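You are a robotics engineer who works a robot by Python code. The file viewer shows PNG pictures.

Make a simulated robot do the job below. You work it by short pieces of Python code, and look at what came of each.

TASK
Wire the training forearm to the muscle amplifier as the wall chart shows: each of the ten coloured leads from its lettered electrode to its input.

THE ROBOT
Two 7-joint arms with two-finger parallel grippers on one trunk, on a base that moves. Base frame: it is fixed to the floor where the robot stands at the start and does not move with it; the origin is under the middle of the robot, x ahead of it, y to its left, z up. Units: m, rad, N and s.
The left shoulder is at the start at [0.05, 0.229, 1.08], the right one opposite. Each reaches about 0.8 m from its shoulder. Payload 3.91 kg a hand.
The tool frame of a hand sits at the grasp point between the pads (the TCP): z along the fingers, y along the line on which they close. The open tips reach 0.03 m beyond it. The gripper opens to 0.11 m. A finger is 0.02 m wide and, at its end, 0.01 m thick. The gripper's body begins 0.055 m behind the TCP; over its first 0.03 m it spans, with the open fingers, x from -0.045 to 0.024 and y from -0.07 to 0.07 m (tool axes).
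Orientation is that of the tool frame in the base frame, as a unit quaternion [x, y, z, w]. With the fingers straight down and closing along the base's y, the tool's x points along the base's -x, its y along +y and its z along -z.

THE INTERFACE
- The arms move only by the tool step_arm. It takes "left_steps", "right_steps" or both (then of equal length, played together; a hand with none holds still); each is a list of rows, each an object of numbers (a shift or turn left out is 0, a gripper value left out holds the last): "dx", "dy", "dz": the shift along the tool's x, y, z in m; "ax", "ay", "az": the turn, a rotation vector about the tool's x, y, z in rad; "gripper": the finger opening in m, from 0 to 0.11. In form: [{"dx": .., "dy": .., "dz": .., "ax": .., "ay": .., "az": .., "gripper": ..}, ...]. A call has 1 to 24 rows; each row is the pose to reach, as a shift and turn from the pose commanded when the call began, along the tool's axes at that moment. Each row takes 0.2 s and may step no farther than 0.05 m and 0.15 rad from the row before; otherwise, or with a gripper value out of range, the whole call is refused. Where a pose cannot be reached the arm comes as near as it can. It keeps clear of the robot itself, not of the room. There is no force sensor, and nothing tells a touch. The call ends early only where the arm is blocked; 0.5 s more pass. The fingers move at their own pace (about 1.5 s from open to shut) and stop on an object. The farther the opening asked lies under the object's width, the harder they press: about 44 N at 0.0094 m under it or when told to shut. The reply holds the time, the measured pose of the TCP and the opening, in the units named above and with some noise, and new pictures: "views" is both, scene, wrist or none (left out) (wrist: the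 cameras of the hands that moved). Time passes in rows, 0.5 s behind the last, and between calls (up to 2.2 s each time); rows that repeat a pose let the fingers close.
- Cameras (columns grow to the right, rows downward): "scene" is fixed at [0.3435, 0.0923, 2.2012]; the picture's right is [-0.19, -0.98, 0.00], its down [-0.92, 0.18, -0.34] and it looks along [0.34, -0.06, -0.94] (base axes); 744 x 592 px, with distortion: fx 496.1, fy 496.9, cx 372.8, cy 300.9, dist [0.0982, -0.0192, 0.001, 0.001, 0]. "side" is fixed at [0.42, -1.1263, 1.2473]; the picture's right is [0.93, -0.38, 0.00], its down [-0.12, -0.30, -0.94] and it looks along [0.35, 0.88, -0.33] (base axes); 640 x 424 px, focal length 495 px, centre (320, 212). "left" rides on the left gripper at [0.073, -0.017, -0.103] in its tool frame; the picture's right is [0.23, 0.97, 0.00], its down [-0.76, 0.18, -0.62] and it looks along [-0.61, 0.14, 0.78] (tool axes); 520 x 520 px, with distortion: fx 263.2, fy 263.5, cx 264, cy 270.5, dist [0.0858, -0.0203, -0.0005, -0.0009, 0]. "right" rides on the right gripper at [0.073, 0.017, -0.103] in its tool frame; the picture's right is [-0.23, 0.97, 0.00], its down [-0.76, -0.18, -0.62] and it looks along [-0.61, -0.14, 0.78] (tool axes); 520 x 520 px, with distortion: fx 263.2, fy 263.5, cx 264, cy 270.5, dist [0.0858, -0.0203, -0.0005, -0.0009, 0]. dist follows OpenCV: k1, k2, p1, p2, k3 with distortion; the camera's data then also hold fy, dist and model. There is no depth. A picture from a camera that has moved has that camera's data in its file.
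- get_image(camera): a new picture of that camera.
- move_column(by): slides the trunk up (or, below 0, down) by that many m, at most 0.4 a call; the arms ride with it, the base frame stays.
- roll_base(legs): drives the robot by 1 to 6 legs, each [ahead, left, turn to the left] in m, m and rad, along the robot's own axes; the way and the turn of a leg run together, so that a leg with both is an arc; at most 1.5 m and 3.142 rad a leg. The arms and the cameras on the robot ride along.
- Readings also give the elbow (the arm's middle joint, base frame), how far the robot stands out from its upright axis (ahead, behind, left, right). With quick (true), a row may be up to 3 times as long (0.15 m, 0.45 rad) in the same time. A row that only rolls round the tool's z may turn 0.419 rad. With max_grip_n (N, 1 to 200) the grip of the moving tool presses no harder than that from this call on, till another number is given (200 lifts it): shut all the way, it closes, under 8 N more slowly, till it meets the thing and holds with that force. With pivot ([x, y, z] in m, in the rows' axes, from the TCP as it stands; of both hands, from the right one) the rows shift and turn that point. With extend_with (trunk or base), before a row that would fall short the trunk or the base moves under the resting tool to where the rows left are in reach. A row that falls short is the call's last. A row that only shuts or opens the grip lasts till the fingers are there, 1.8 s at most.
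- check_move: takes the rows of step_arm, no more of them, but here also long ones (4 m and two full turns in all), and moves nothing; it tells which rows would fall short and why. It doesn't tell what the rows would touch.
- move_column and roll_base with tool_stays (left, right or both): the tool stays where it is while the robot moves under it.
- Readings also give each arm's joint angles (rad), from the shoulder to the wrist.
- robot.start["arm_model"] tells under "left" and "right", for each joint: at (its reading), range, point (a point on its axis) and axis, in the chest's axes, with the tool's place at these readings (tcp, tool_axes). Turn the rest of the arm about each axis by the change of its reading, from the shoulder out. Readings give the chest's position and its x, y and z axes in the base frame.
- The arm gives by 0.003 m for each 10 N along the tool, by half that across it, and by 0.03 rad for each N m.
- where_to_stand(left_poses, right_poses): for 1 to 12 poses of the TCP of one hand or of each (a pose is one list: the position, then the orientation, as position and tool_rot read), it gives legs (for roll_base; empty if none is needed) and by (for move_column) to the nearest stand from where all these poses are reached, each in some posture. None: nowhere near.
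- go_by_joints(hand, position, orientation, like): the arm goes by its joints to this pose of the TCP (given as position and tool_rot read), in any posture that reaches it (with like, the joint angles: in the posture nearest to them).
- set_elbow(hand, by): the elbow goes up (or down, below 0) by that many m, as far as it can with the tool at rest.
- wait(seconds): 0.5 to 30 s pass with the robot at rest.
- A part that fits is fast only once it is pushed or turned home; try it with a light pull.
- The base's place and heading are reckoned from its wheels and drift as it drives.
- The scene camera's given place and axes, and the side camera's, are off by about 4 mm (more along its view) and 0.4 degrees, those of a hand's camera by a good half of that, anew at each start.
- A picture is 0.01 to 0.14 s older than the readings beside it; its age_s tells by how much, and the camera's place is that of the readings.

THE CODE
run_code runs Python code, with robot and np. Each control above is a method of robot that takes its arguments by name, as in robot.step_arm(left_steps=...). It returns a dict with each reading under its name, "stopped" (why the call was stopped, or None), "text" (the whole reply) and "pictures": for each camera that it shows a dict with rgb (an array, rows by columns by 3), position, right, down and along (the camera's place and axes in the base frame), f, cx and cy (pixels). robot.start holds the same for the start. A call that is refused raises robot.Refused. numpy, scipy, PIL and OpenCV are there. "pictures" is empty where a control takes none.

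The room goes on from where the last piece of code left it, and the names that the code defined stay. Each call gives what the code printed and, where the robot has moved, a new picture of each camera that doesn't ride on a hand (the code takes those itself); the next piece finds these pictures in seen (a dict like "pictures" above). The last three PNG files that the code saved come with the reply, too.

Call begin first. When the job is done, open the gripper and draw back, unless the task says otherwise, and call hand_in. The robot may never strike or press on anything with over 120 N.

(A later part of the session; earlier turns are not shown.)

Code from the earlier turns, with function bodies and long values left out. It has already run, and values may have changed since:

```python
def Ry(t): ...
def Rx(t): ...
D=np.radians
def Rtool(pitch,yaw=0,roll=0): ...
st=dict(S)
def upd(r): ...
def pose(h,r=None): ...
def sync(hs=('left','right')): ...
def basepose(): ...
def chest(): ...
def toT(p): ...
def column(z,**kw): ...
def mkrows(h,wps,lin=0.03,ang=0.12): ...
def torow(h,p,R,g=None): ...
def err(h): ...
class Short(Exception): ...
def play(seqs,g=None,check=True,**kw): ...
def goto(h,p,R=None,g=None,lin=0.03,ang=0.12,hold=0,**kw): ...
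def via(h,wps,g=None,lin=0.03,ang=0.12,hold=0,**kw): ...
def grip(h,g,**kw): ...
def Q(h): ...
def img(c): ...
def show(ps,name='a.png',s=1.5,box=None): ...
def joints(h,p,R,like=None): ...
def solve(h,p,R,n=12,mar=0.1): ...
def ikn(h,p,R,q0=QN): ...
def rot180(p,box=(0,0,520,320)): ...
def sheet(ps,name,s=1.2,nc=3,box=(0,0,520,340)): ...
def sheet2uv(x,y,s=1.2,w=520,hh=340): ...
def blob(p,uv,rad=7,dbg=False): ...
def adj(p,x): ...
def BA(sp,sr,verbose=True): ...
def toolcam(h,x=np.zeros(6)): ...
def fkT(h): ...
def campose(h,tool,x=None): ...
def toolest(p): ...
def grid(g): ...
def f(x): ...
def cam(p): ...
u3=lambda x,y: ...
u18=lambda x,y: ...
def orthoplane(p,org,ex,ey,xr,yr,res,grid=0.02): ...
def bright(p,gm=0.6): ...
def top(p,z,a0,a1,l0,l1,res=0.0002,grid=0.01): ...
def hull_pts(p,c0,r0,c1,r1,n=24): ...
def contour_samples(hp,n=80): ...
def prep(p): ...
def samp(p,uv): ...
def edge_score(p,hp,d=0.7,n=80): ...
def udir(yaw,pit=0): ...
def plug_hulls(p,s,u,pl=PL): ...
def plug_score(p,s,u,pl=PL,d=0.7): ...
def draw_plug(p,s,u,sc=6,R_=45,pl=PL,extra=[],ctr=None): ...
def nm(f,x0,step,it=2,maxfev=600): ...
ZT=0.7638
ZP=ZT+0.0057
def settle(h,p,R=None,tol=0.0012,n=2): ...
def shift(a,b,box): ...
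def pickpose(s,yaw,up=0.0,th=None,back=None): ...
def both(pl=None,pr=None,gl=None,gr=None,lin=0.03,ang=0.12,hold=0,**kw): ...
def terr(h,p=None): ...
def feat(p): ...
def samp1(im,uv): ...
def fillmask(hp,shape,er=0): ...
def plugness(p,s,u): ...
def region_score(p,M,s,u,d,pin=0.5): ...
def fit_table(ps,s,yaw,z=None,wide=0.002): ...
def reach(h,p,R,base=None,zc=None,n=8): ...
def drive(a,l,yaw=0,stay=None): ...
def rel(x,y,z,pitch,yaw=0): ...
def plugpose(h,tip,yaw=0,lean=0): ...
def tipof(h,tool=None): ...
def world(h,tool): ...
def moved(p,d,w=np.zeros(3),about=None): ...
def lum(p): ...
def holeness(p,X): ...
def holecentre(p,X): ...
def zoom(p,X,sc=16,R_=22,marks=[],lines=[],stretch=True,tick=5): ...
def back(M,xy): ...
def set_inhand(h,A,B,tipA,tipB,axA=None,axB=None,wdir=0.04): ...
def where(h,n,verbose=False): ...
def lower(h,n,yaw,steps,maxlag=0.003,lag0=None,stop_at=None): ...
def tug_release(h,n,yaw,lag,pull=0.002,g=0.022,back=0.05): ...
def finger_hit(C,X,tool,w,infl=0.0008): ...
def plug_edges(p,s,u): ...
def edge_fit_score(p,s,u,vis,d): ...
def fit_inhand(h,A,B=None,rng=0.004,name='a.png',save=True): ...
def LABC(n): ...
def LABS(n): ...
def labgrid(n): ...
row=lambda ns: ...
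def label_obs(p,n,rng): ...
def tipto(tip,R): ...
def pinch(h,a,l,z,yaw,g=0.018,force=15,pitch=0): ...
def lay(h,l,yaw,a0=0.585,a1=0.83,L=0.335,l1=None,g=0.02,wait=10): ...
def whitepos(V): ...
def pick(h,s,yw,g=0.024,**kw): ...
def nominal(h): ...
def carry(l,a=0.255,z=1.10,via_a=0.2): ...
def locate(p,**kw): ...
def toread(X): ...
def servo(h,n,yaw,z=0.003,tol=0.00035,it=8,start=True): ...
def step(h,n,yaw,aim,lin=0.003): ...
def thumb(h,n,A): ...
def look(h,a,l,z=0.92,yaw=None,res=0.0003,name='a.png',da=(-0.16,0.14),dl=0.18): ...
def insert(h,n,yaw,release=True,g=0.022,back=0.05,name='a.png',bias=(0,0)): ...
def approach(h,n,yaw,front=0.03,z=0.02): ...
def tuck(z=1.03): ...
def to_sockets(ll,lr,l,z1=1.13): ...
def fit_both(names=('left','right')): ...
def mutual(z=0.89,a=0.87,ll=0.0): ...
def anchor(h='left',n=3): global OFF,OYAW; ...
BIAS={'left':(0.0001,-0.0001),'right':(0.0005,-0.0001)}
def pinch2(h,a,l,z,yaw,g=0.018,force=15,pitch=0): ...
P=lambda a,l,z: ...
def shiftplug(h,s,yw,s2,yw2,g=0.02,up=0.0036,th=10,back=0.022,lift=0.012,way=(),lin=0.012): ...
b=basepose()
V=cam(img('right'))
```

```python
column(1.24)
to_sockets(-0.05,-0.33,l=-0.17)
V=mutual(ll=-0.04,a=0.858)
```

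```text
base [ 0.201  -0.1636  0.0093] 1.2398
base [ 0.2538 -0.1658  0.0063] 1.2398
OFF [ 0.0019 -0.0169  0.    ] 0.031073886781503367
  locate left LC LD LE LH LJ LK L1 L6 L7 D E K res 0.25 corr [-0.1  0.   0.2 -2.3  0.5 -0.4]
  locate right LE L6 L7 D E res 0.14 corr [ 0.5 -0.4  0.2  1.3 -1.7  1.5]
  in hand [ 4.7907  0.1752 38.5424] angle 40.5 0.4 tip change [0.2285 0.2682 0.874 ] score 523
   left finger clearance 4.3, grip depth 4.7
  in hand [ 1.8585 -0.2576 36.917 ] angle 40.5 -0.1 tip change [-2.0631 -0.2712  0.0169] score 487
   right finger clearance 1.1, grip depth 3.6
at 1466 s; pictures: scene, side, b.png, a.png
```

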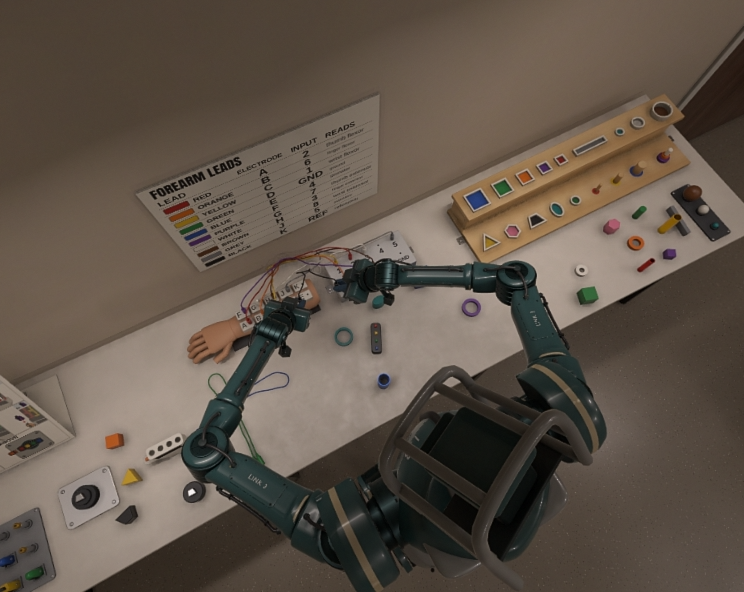

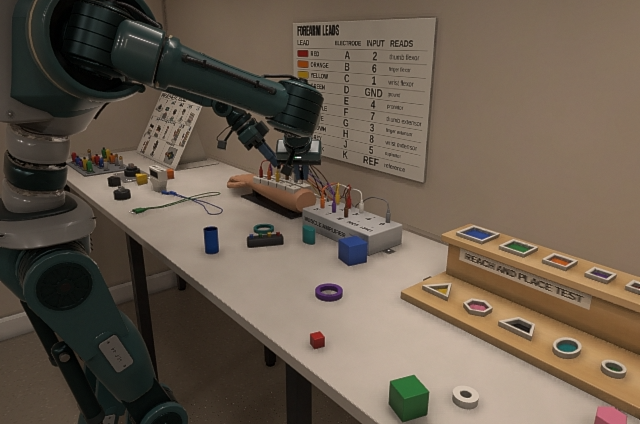

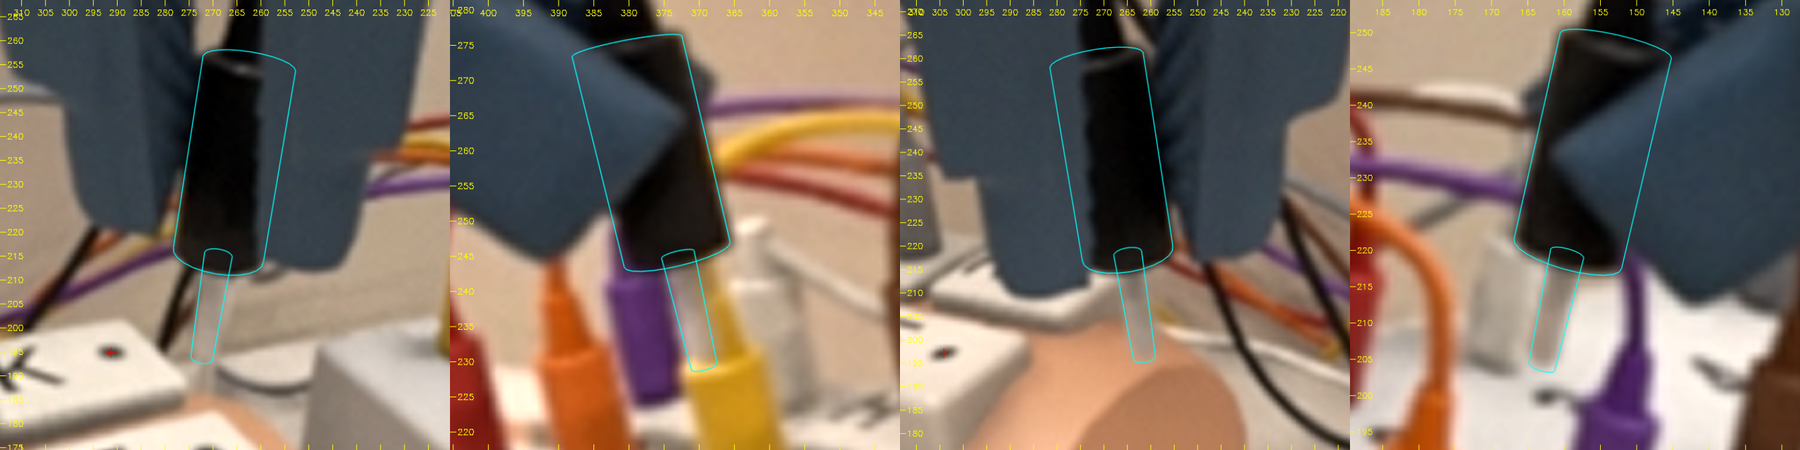

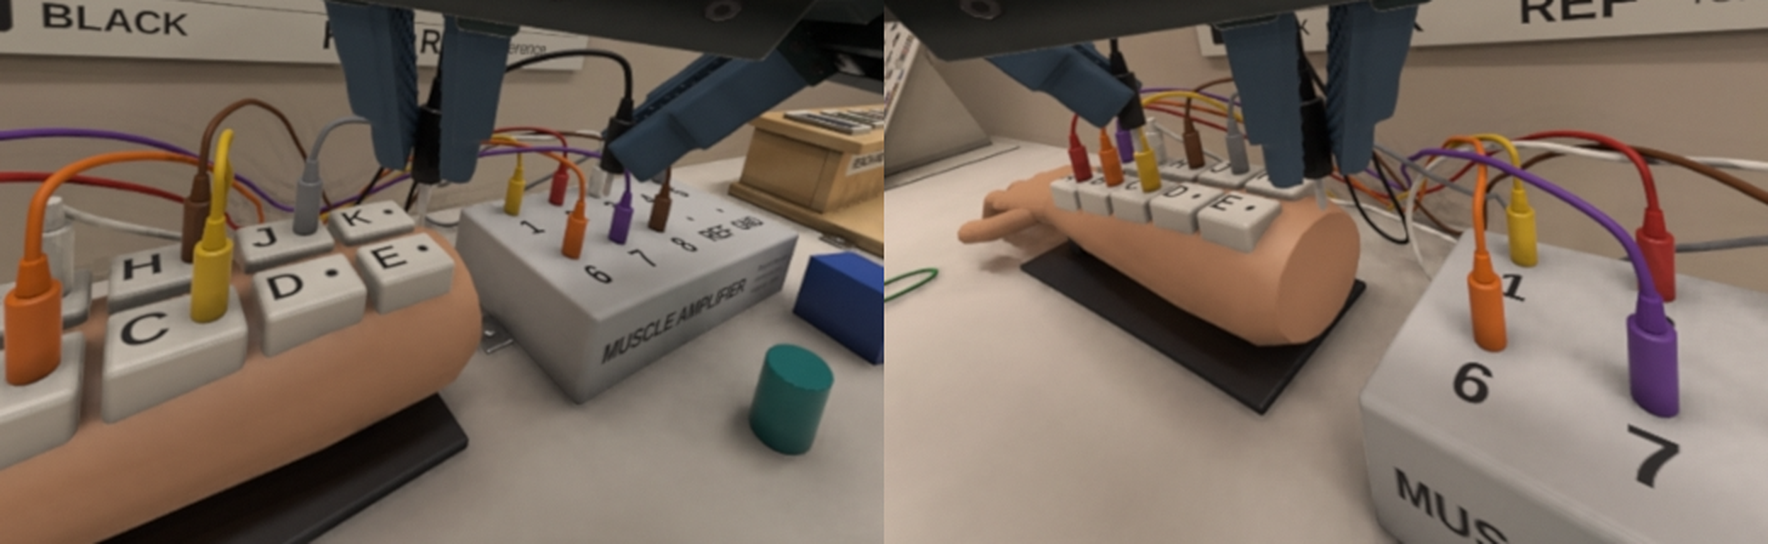

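```python
both(plugpose('left',(0.87,-0.08,0.90),-20),plugpose('right',(0.88,-0.23,0.94),20),lin=0.012)
both(plugpose('left',(0.88,-0.10,0.89),-5),plugpose('right',(0.90,-0.35,0.93),5),lin=0.012)
pl=approach('left','K',-5); pr=img('right')
show([rot180(pl),rot180(pr)],'a.png',1.7)
```

```text
at 1473 s; pictures: scene, side, a.png
```

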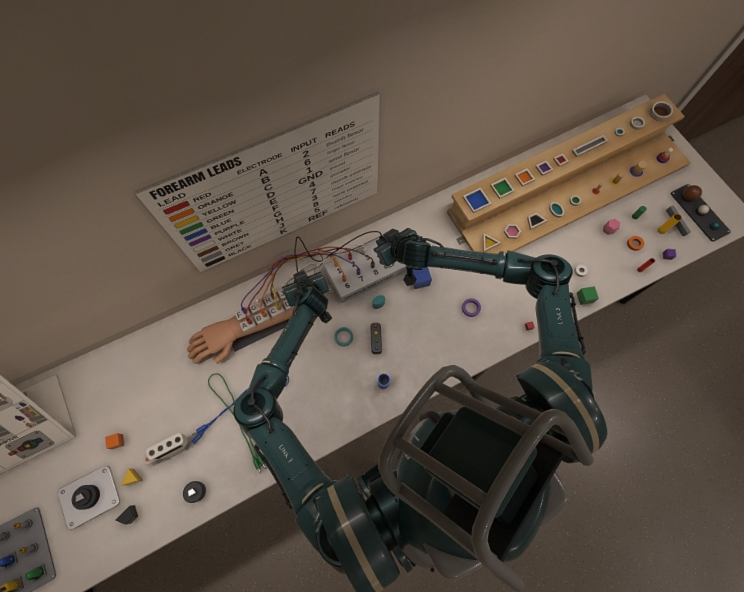

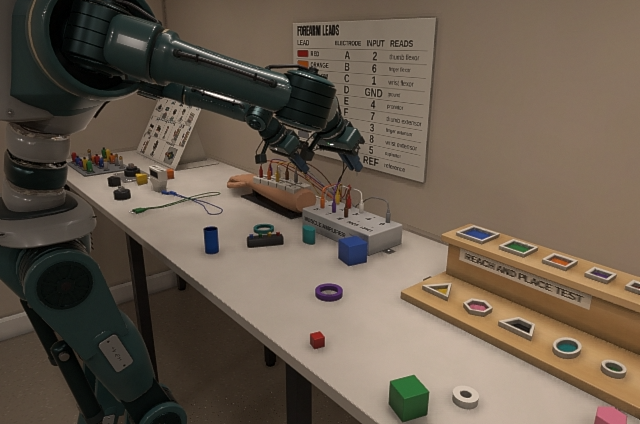

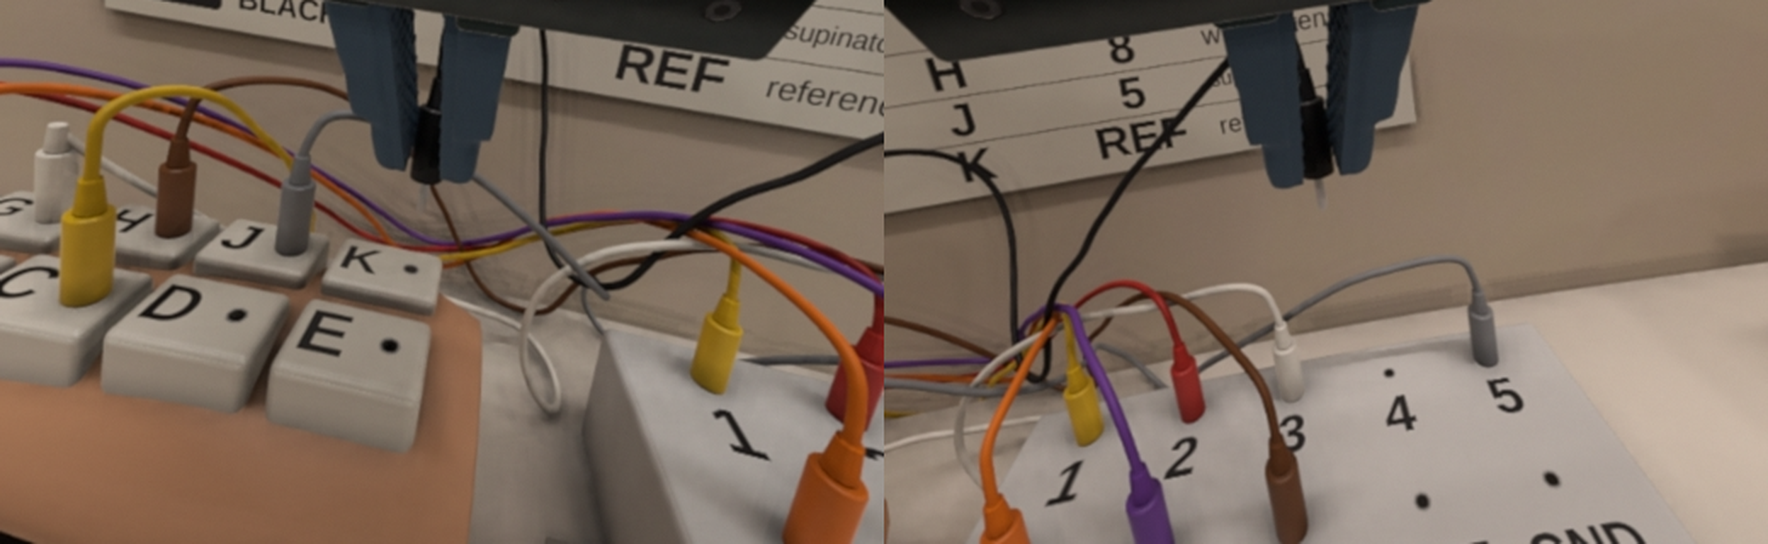

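```python
insert('left','K',-5,bias=BIAS['left'],name='b.png')
goto('left',(0.76,0.0,0.98),Rtool(30,-10),lin=0.02)
pr=approach('right','REF',5,front=0.015)
show([rot180(img('left')),rot180(pr)],'a.png',1.7)
```

```text
hover [ 0.2898 -0.1087  2.4127] 8
  hover [ 0.0354 -0.8251  3.3814] 8
  hover [ 0.1009 -0.2404  2.7634] 8
  down [0.6445 0.5997 2.7755] lag [0.5445 0.6997 1.5755]
  down [-0.0269 -0.1223 -0.227 ] lag [-0.1269 -0.0223  0.373 ]
  down [ 0.0146 -0.1344 -0.7221] lag [-0.0854 -0.0344  1.2779]
  down [-0.8543 -0.1414 -2.2514] lag [-0.9543 -0.0414  0.9486]
  down [-0.7963 -0.113  -3.2982] lag [-0.8963 -0.013   0.9018]
  push (depth/lag) -5.5/2.0 -6.9/3.6 -8.2/5.3 -8.8/6.2 -9.3/7.2 -13.1/4.9 -13.6/5.9 -13.6/7.4 side [-0.6984 -0.2195]
  pulled: tip [ -0.7812  -0.2029 -13.6714] lag [-0.3831 -0.1464 -2.0646]
at 1491 s; pictures: scene, side, b.png, a.png
```

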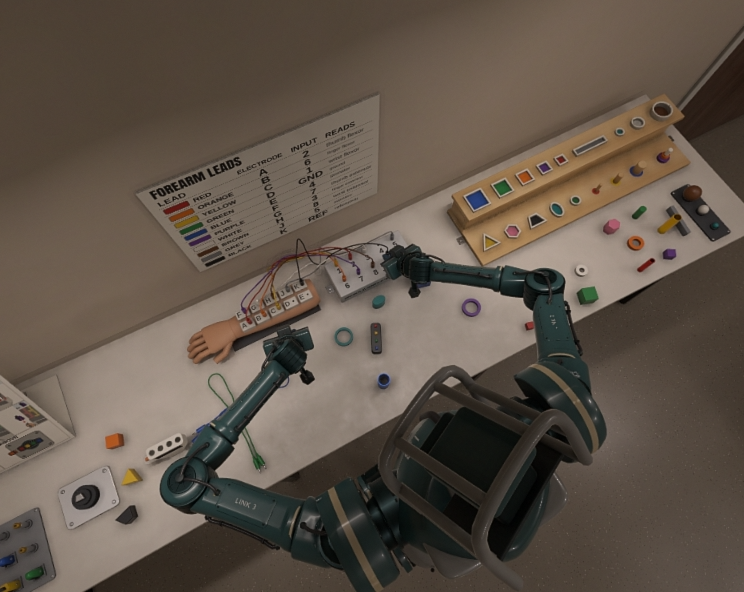

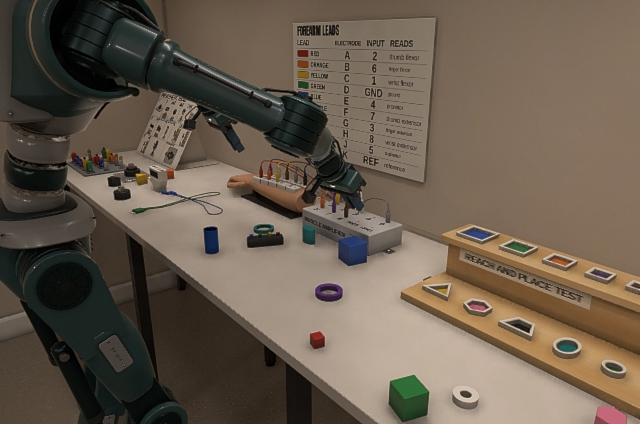

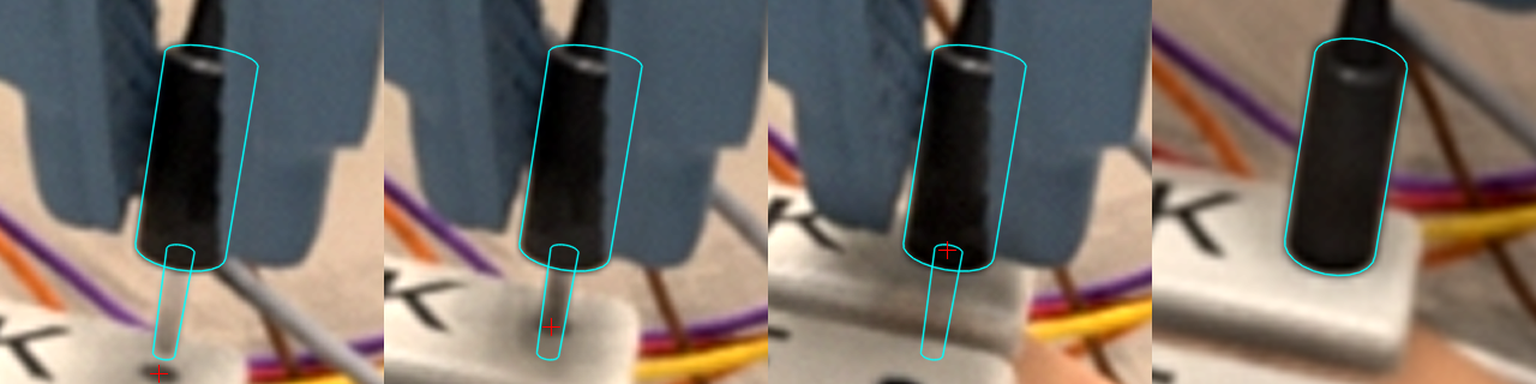

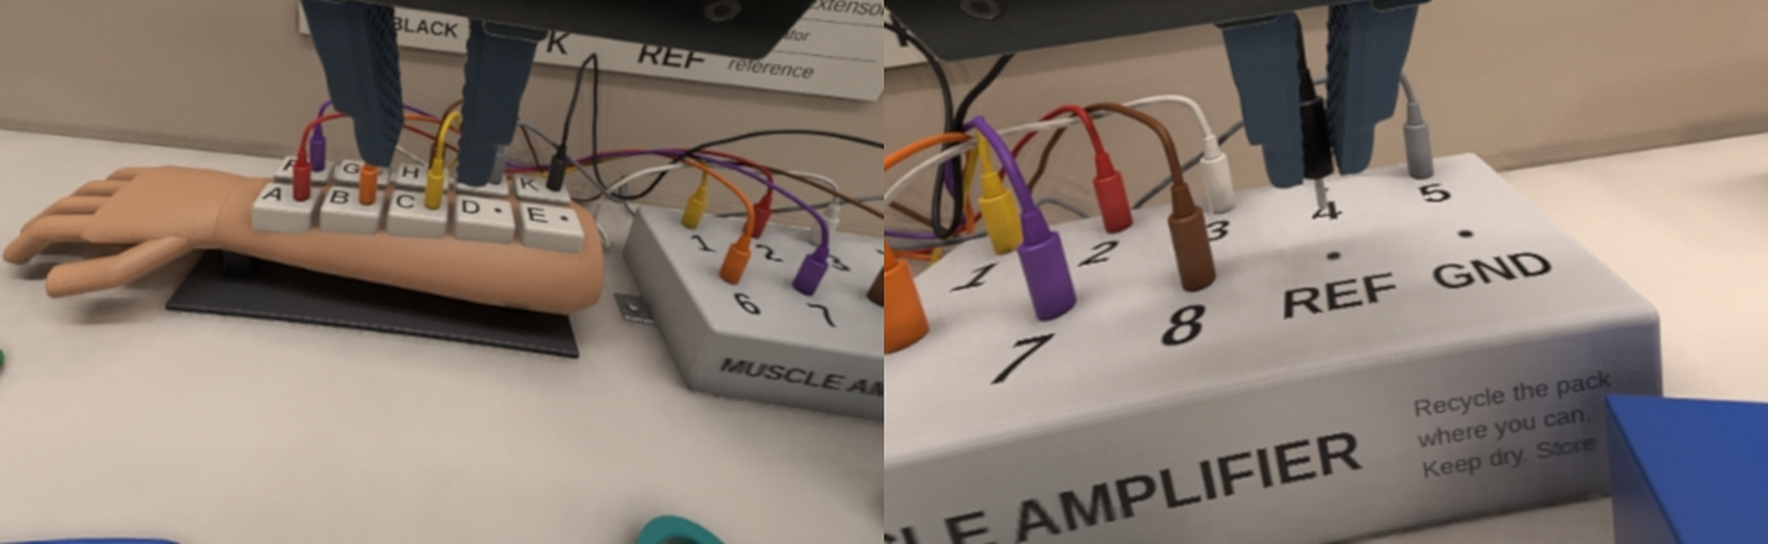

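```python
insert('right','REF',5,bias=BIAS['right'],name='b.png')
goto('right',(0.79,-0.35,0.97),Rtool(30,0),lin=0.015)
show([rot180(img('left')),rot180(img('right'))],'a.png',1.7)
```

```text
hover [0.0622 0.6611 4.6494] 8
  hover [1.4786 0.7705 3.806 ] 8
  hover [1.5668 0.4718 2.8707] 8
  down [0.2974 0.0966 1.4992] lag [-0.2026  0.1966  0.2992]
  down [0.4091 0.2664 0.6123] lag [-0.0909  0.3664  1.2123]
  down [ 0.8643 -0.8154 -1.2534] lag [ 0.3643 -0.7154  0.7466]
  down [ 0.741  -0.7181 -1.3955] lag [ 0.241  -0.6181  1.8045]
  down [ 0.9245  0.2595 -3.2789] lag [0.4245 0.3595 0.9211]
  push (depth/lag) -4.9/2.6 -7.7/2.8 -8.3/5.2 -9.4/5.6 -10.0/6.5 -13.3/4.7 -14.0/5.5 -14.3/6.7 side [0.9889 0.3033]
  pulled: tip [  0.917    0.2765 -14.3482] lag [ 0.4547  0.1467 -2.0549]
at 1505 s; pictures: scene, side, b.png, a.png
```

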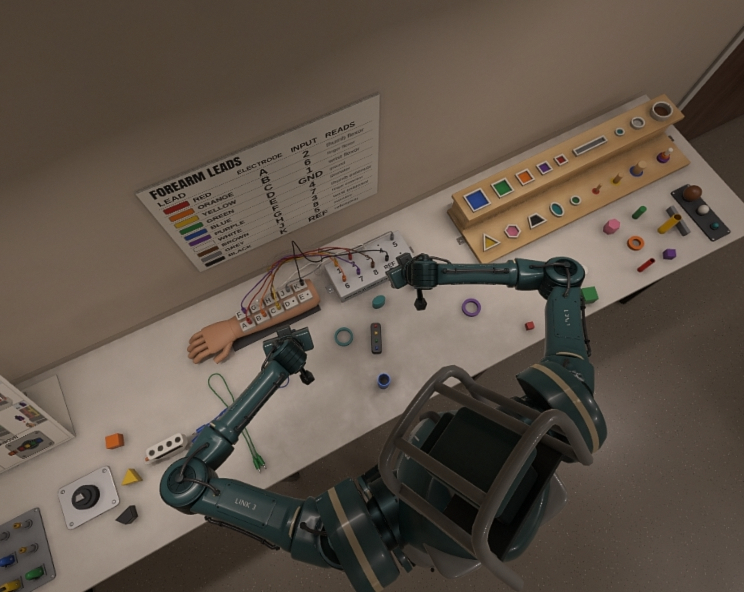

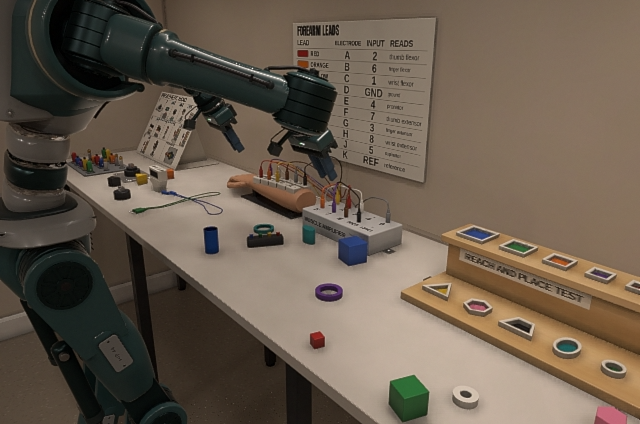

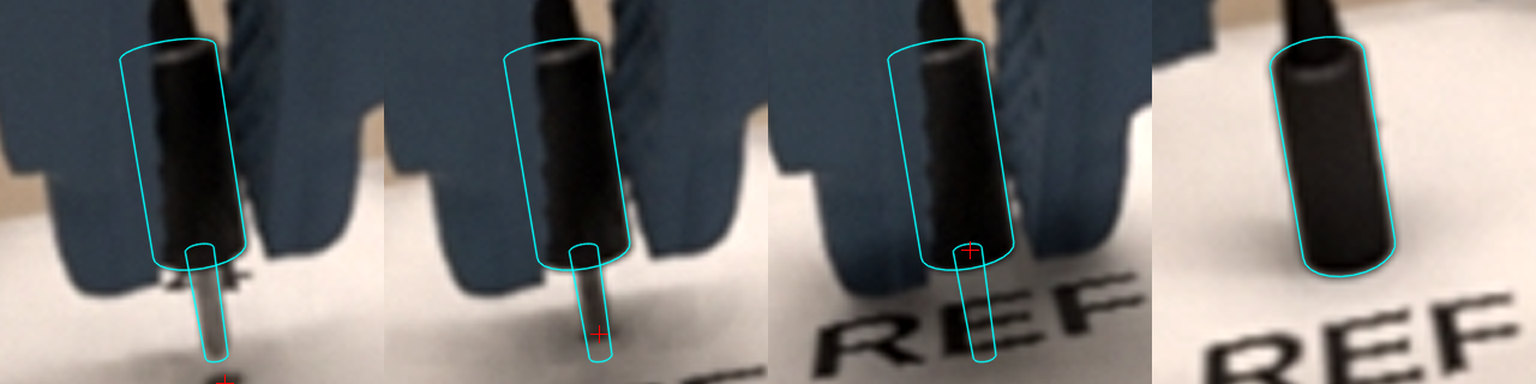

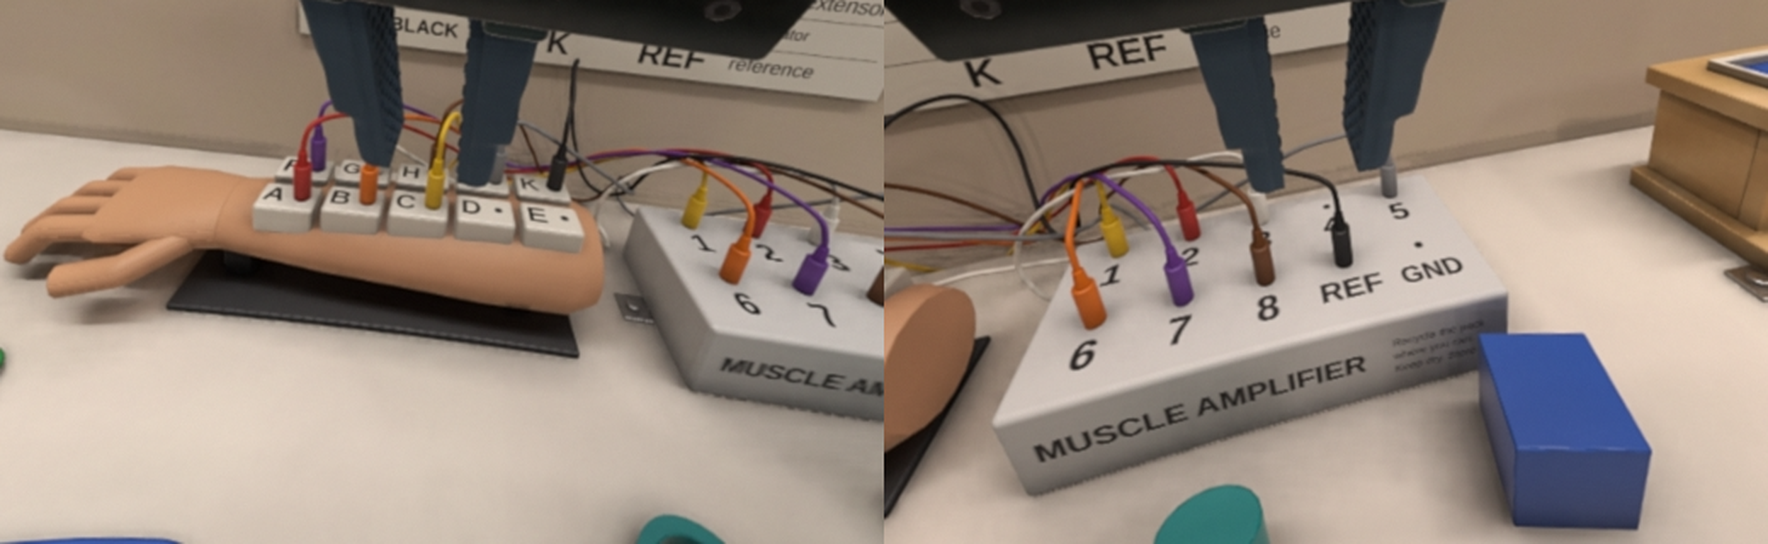

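```python
tuck(); drive(0.25,-0.09,0)
V=look('left',0.72,0.20,z=0.98,da=(-0.22,0.14),dl=0.24,res=0.00035); show([rot180(V)],'b.png',2)
```

```text
base [ 0.25   -0.0943  0.0033] 1.2487
at 1509 s; pictures: scene, side, a.png, b.png
```

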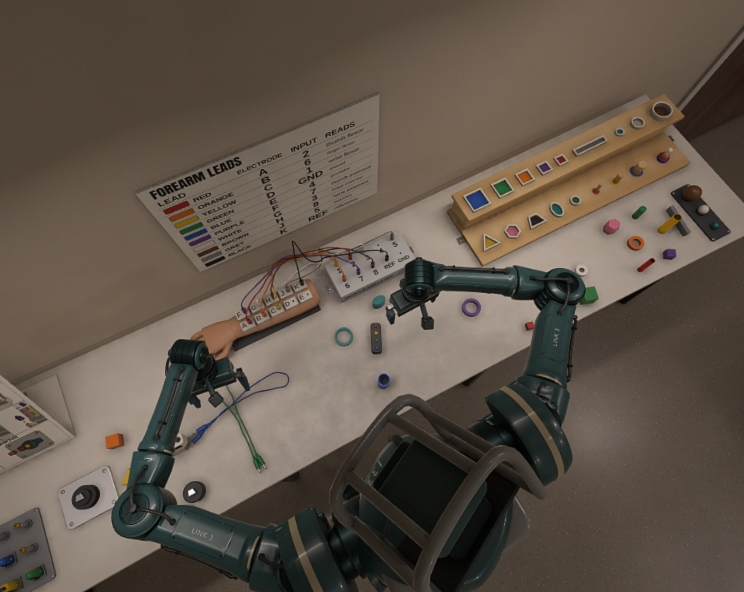

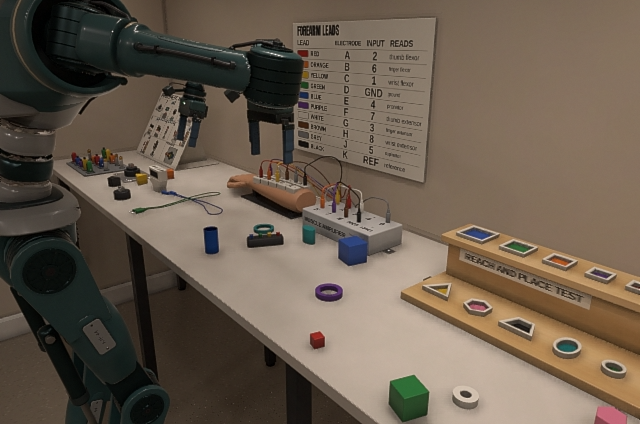

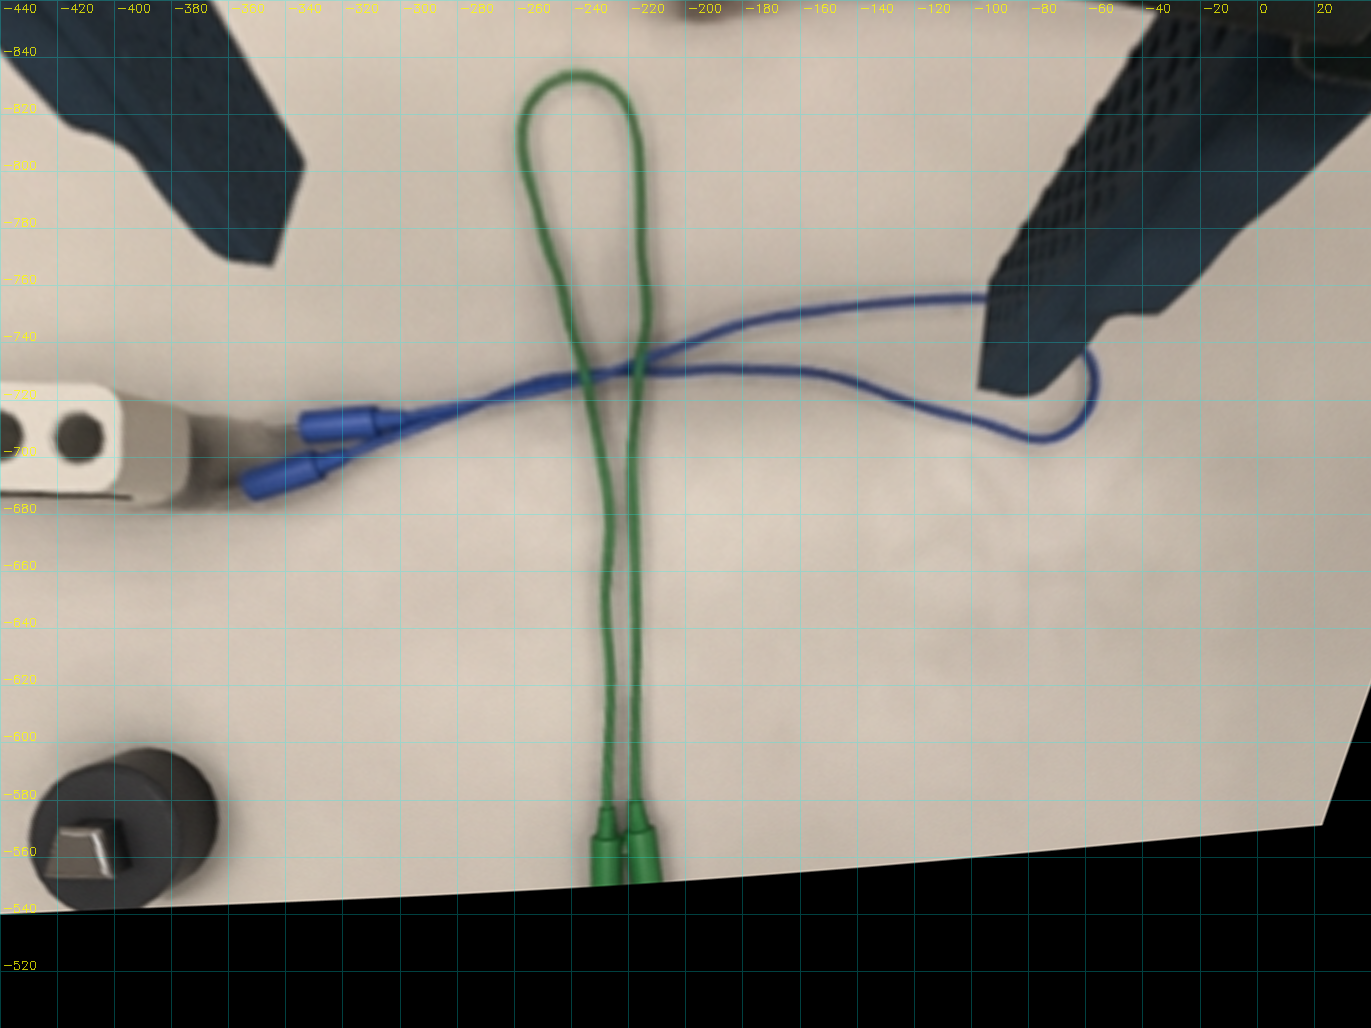

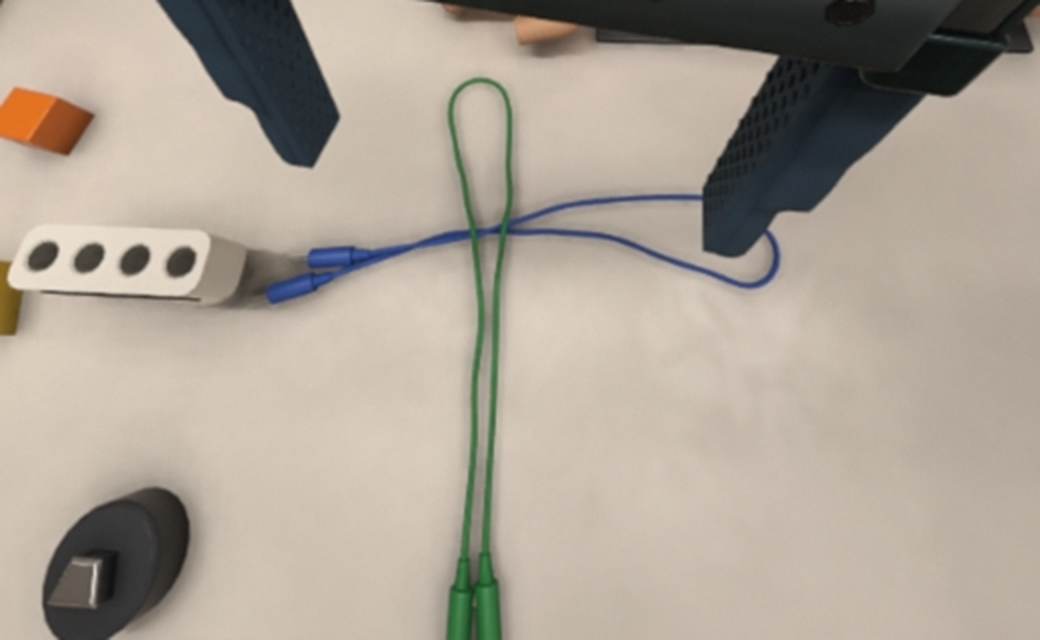

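```python
grip('left',0.018)
Rg,p=pinch2('left',0.724,0.057,ZT-0.0007,-5,g=0.018)
P=lambda a,l,z:(tipto((a,l,z),Rg),Rg)
ims=[]
if st['left_width']>0.0015:
    for t in((0.722,0.05,ZT+0.07),(0.718,0.055,ZT+0.17),(0.715,0.07,ZT+0.25)):
        goto('left',*P(*t),lin=0.008,hold=2); ims.append(img('side'))
    show(ims,'b.png',3,box=(110,80,290,260))
show([rot180(p),rot180(img('left'))],'a.png',1.5); print(st['left_width'])
```

```text
e [-1.0784  1.1447  0.    ] left [-1.2185  0.405   0.5488]
width 0.0026
0.0026
at 1525 s; pictures: scene, side, b.png, a.png
```

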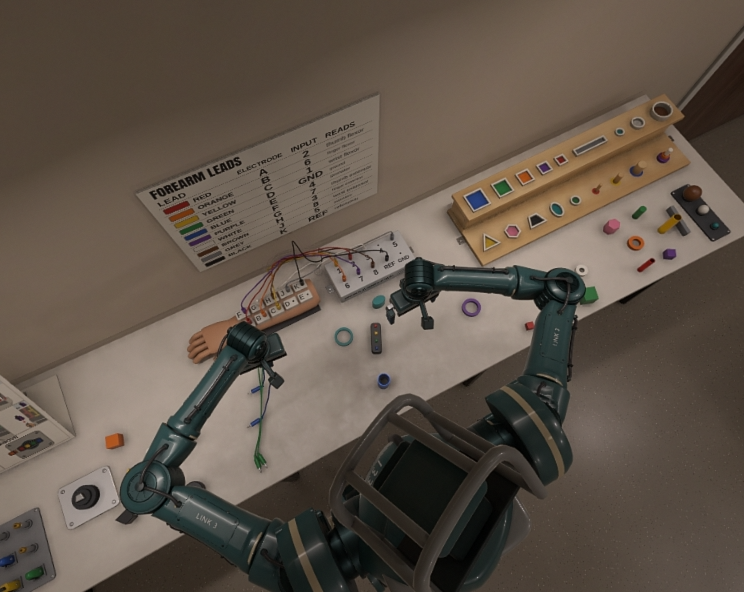

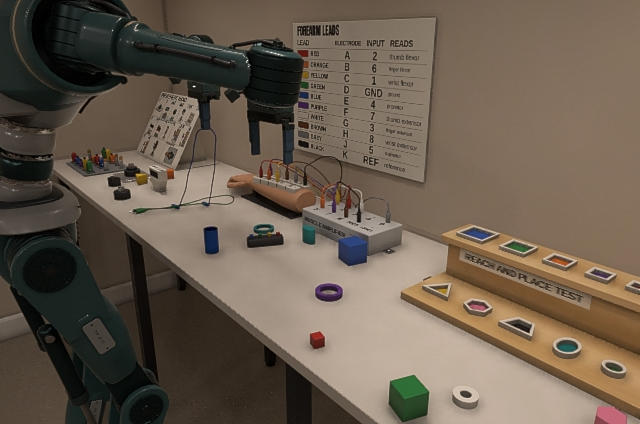

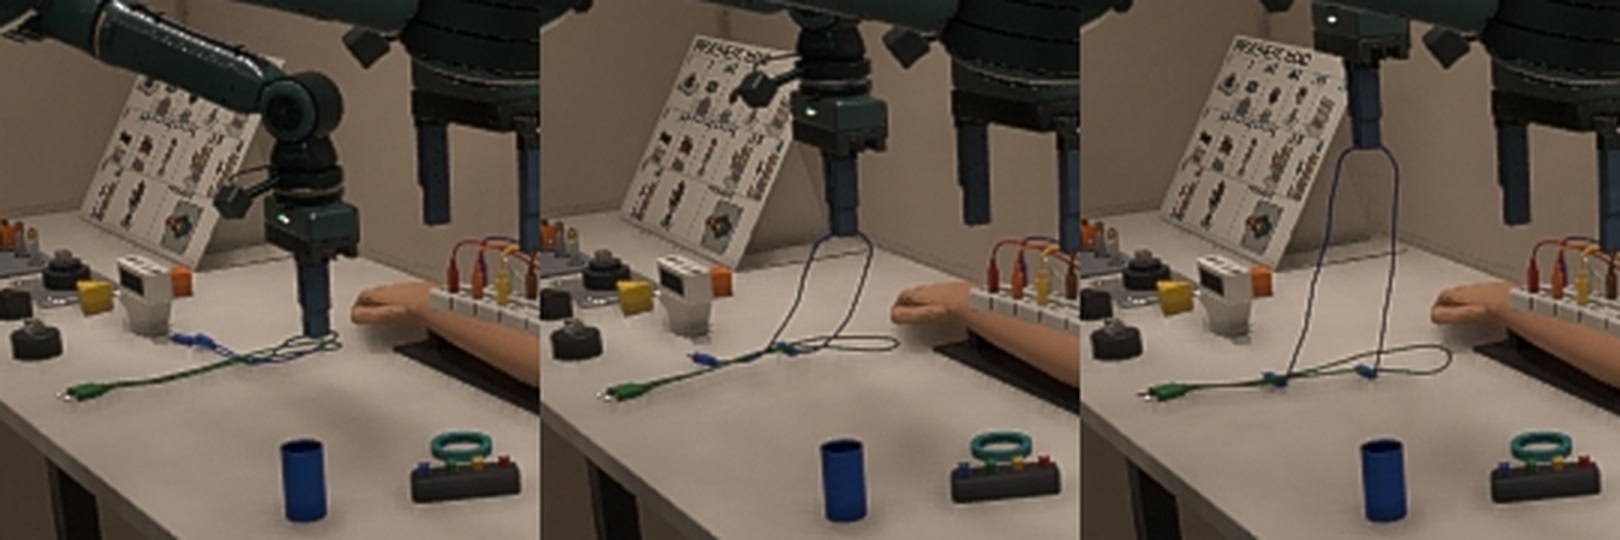

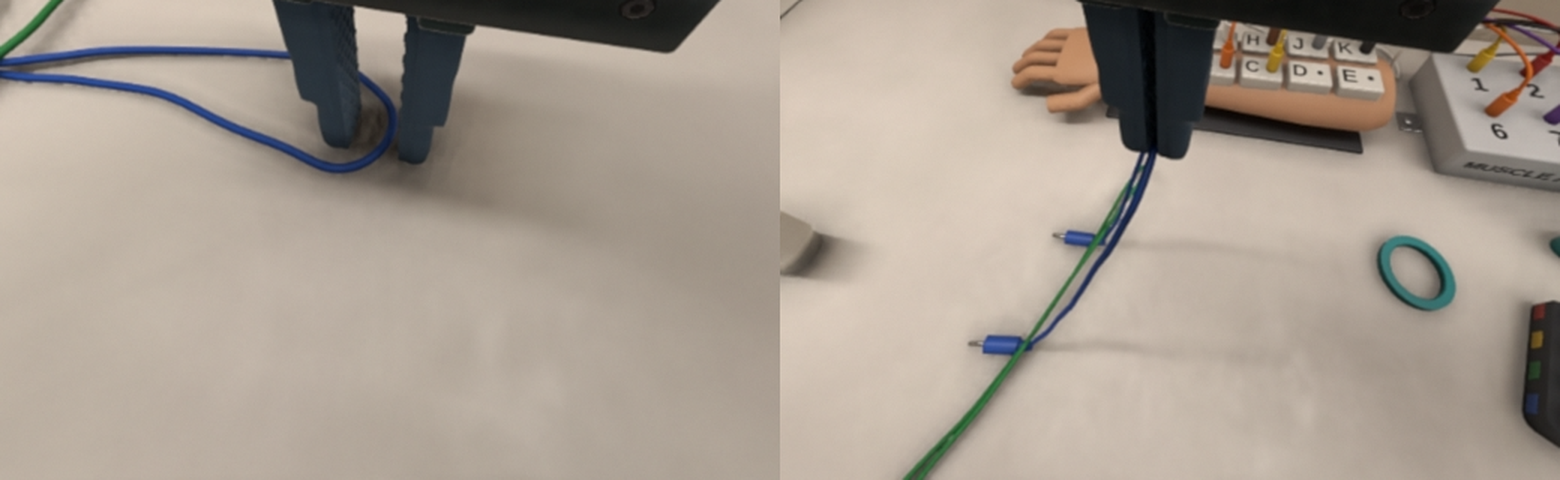

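```python
ims=[]
for t in((0.70,0.11,ZT+0.285),(0.695,0.125,ZT+0.315),(0.695,0.11,ZT+0.345)):
    goto('left',*P(*t),lin=0.005,hold=4); ims.append(img('side'))
show(ims,'b.png',3,box=(110,80,290,260))
show([rot180(img('left'))],'a.png',1.7); print(st['left_width'])
```

```text
0.0026
at 1534 s; pictures: scene, side, b.png, a.png
```

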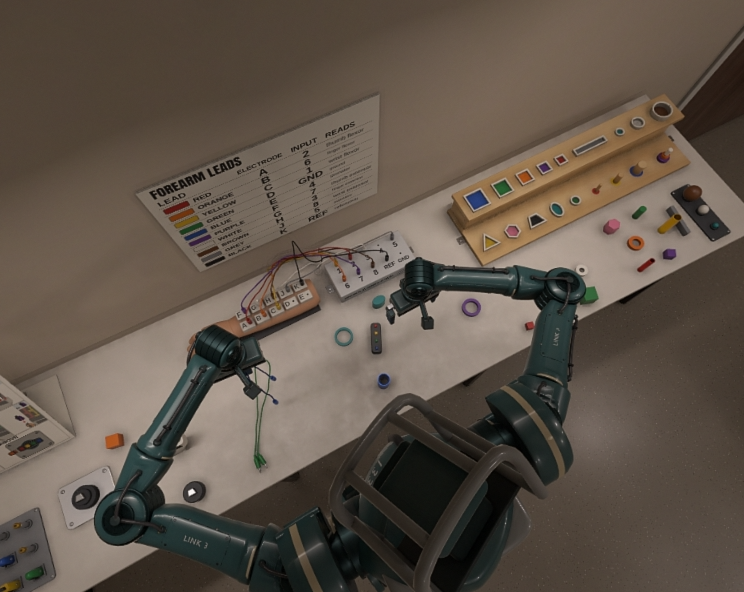

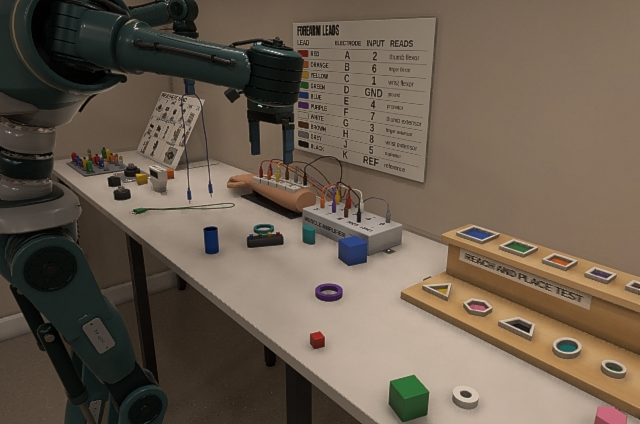

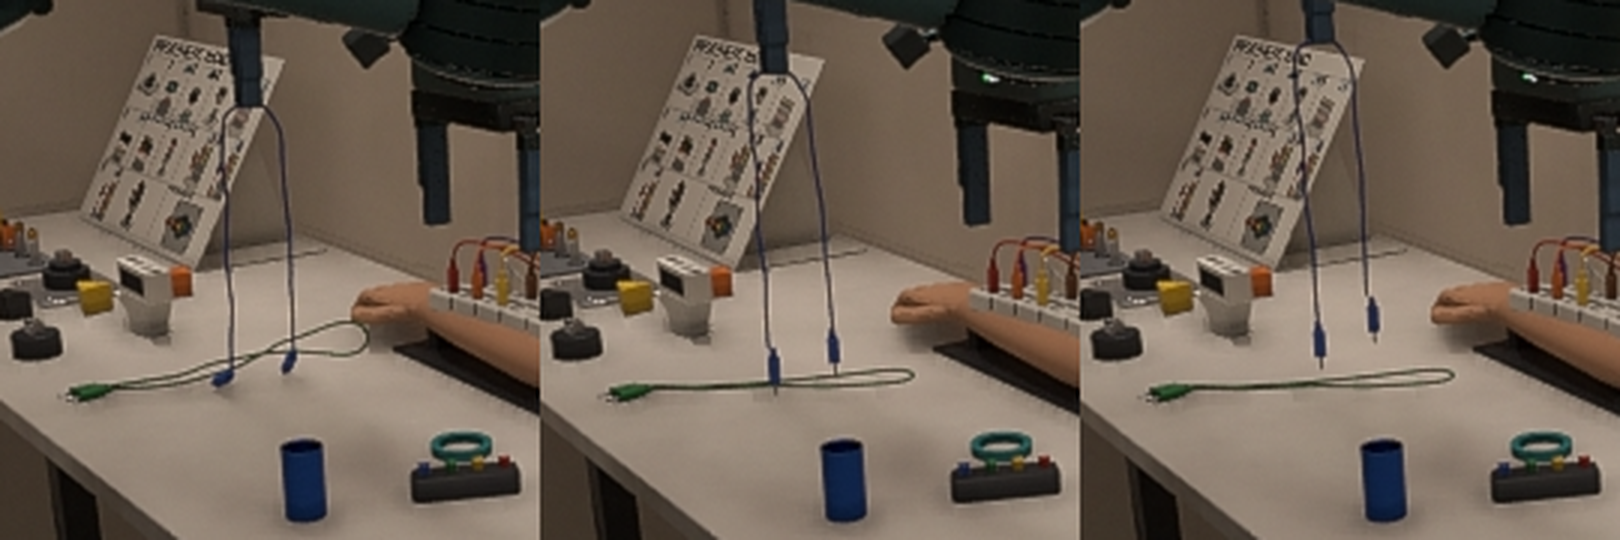

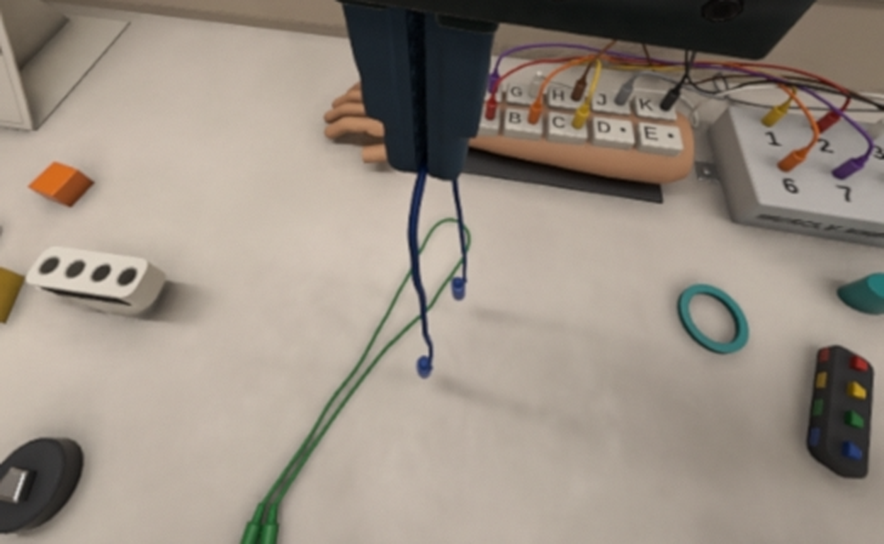

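```python
drive(0.25,-0.19,0)
Rg=Rtool(0,-75)
goto('left',*P(0.58,0.02,ZT+0.335),lin=0.005,ang=0.03,hold=2); upd(robot.wait(seconds=8))
goto('left',*P(0.58,0.02,ZT+0.302),lin=0.002,hold=2); upd(robot.wait(seconds=4)); s1=img('side')
via('left',[P(0.61,0.02,ZT+0.285),P(0.68,0.02,ZT+0.245),P(0.745,0.02,ZT+0.19),P(0.80,0.02,ZT+0.10),P(0.82,0.02,ZT+0.04),P(0.82,0.02,ZT+0.012)],lin=0.008,hold=2)
grip('left',0.02); goto('left',*P(0.80,0.02,ZT+0.14),lin=0.02)
show([s1],'b.png',3,box=(110,80,290,260))
V=look('left',0.64,0.03,z=0.96,da=(-0.18,0.14),dl=0.2)
```

```text
base [ 0.252  -0.1937  0.0093] 1.2528
at 1582 s; pictures: scene, side, b.png, a.png
```

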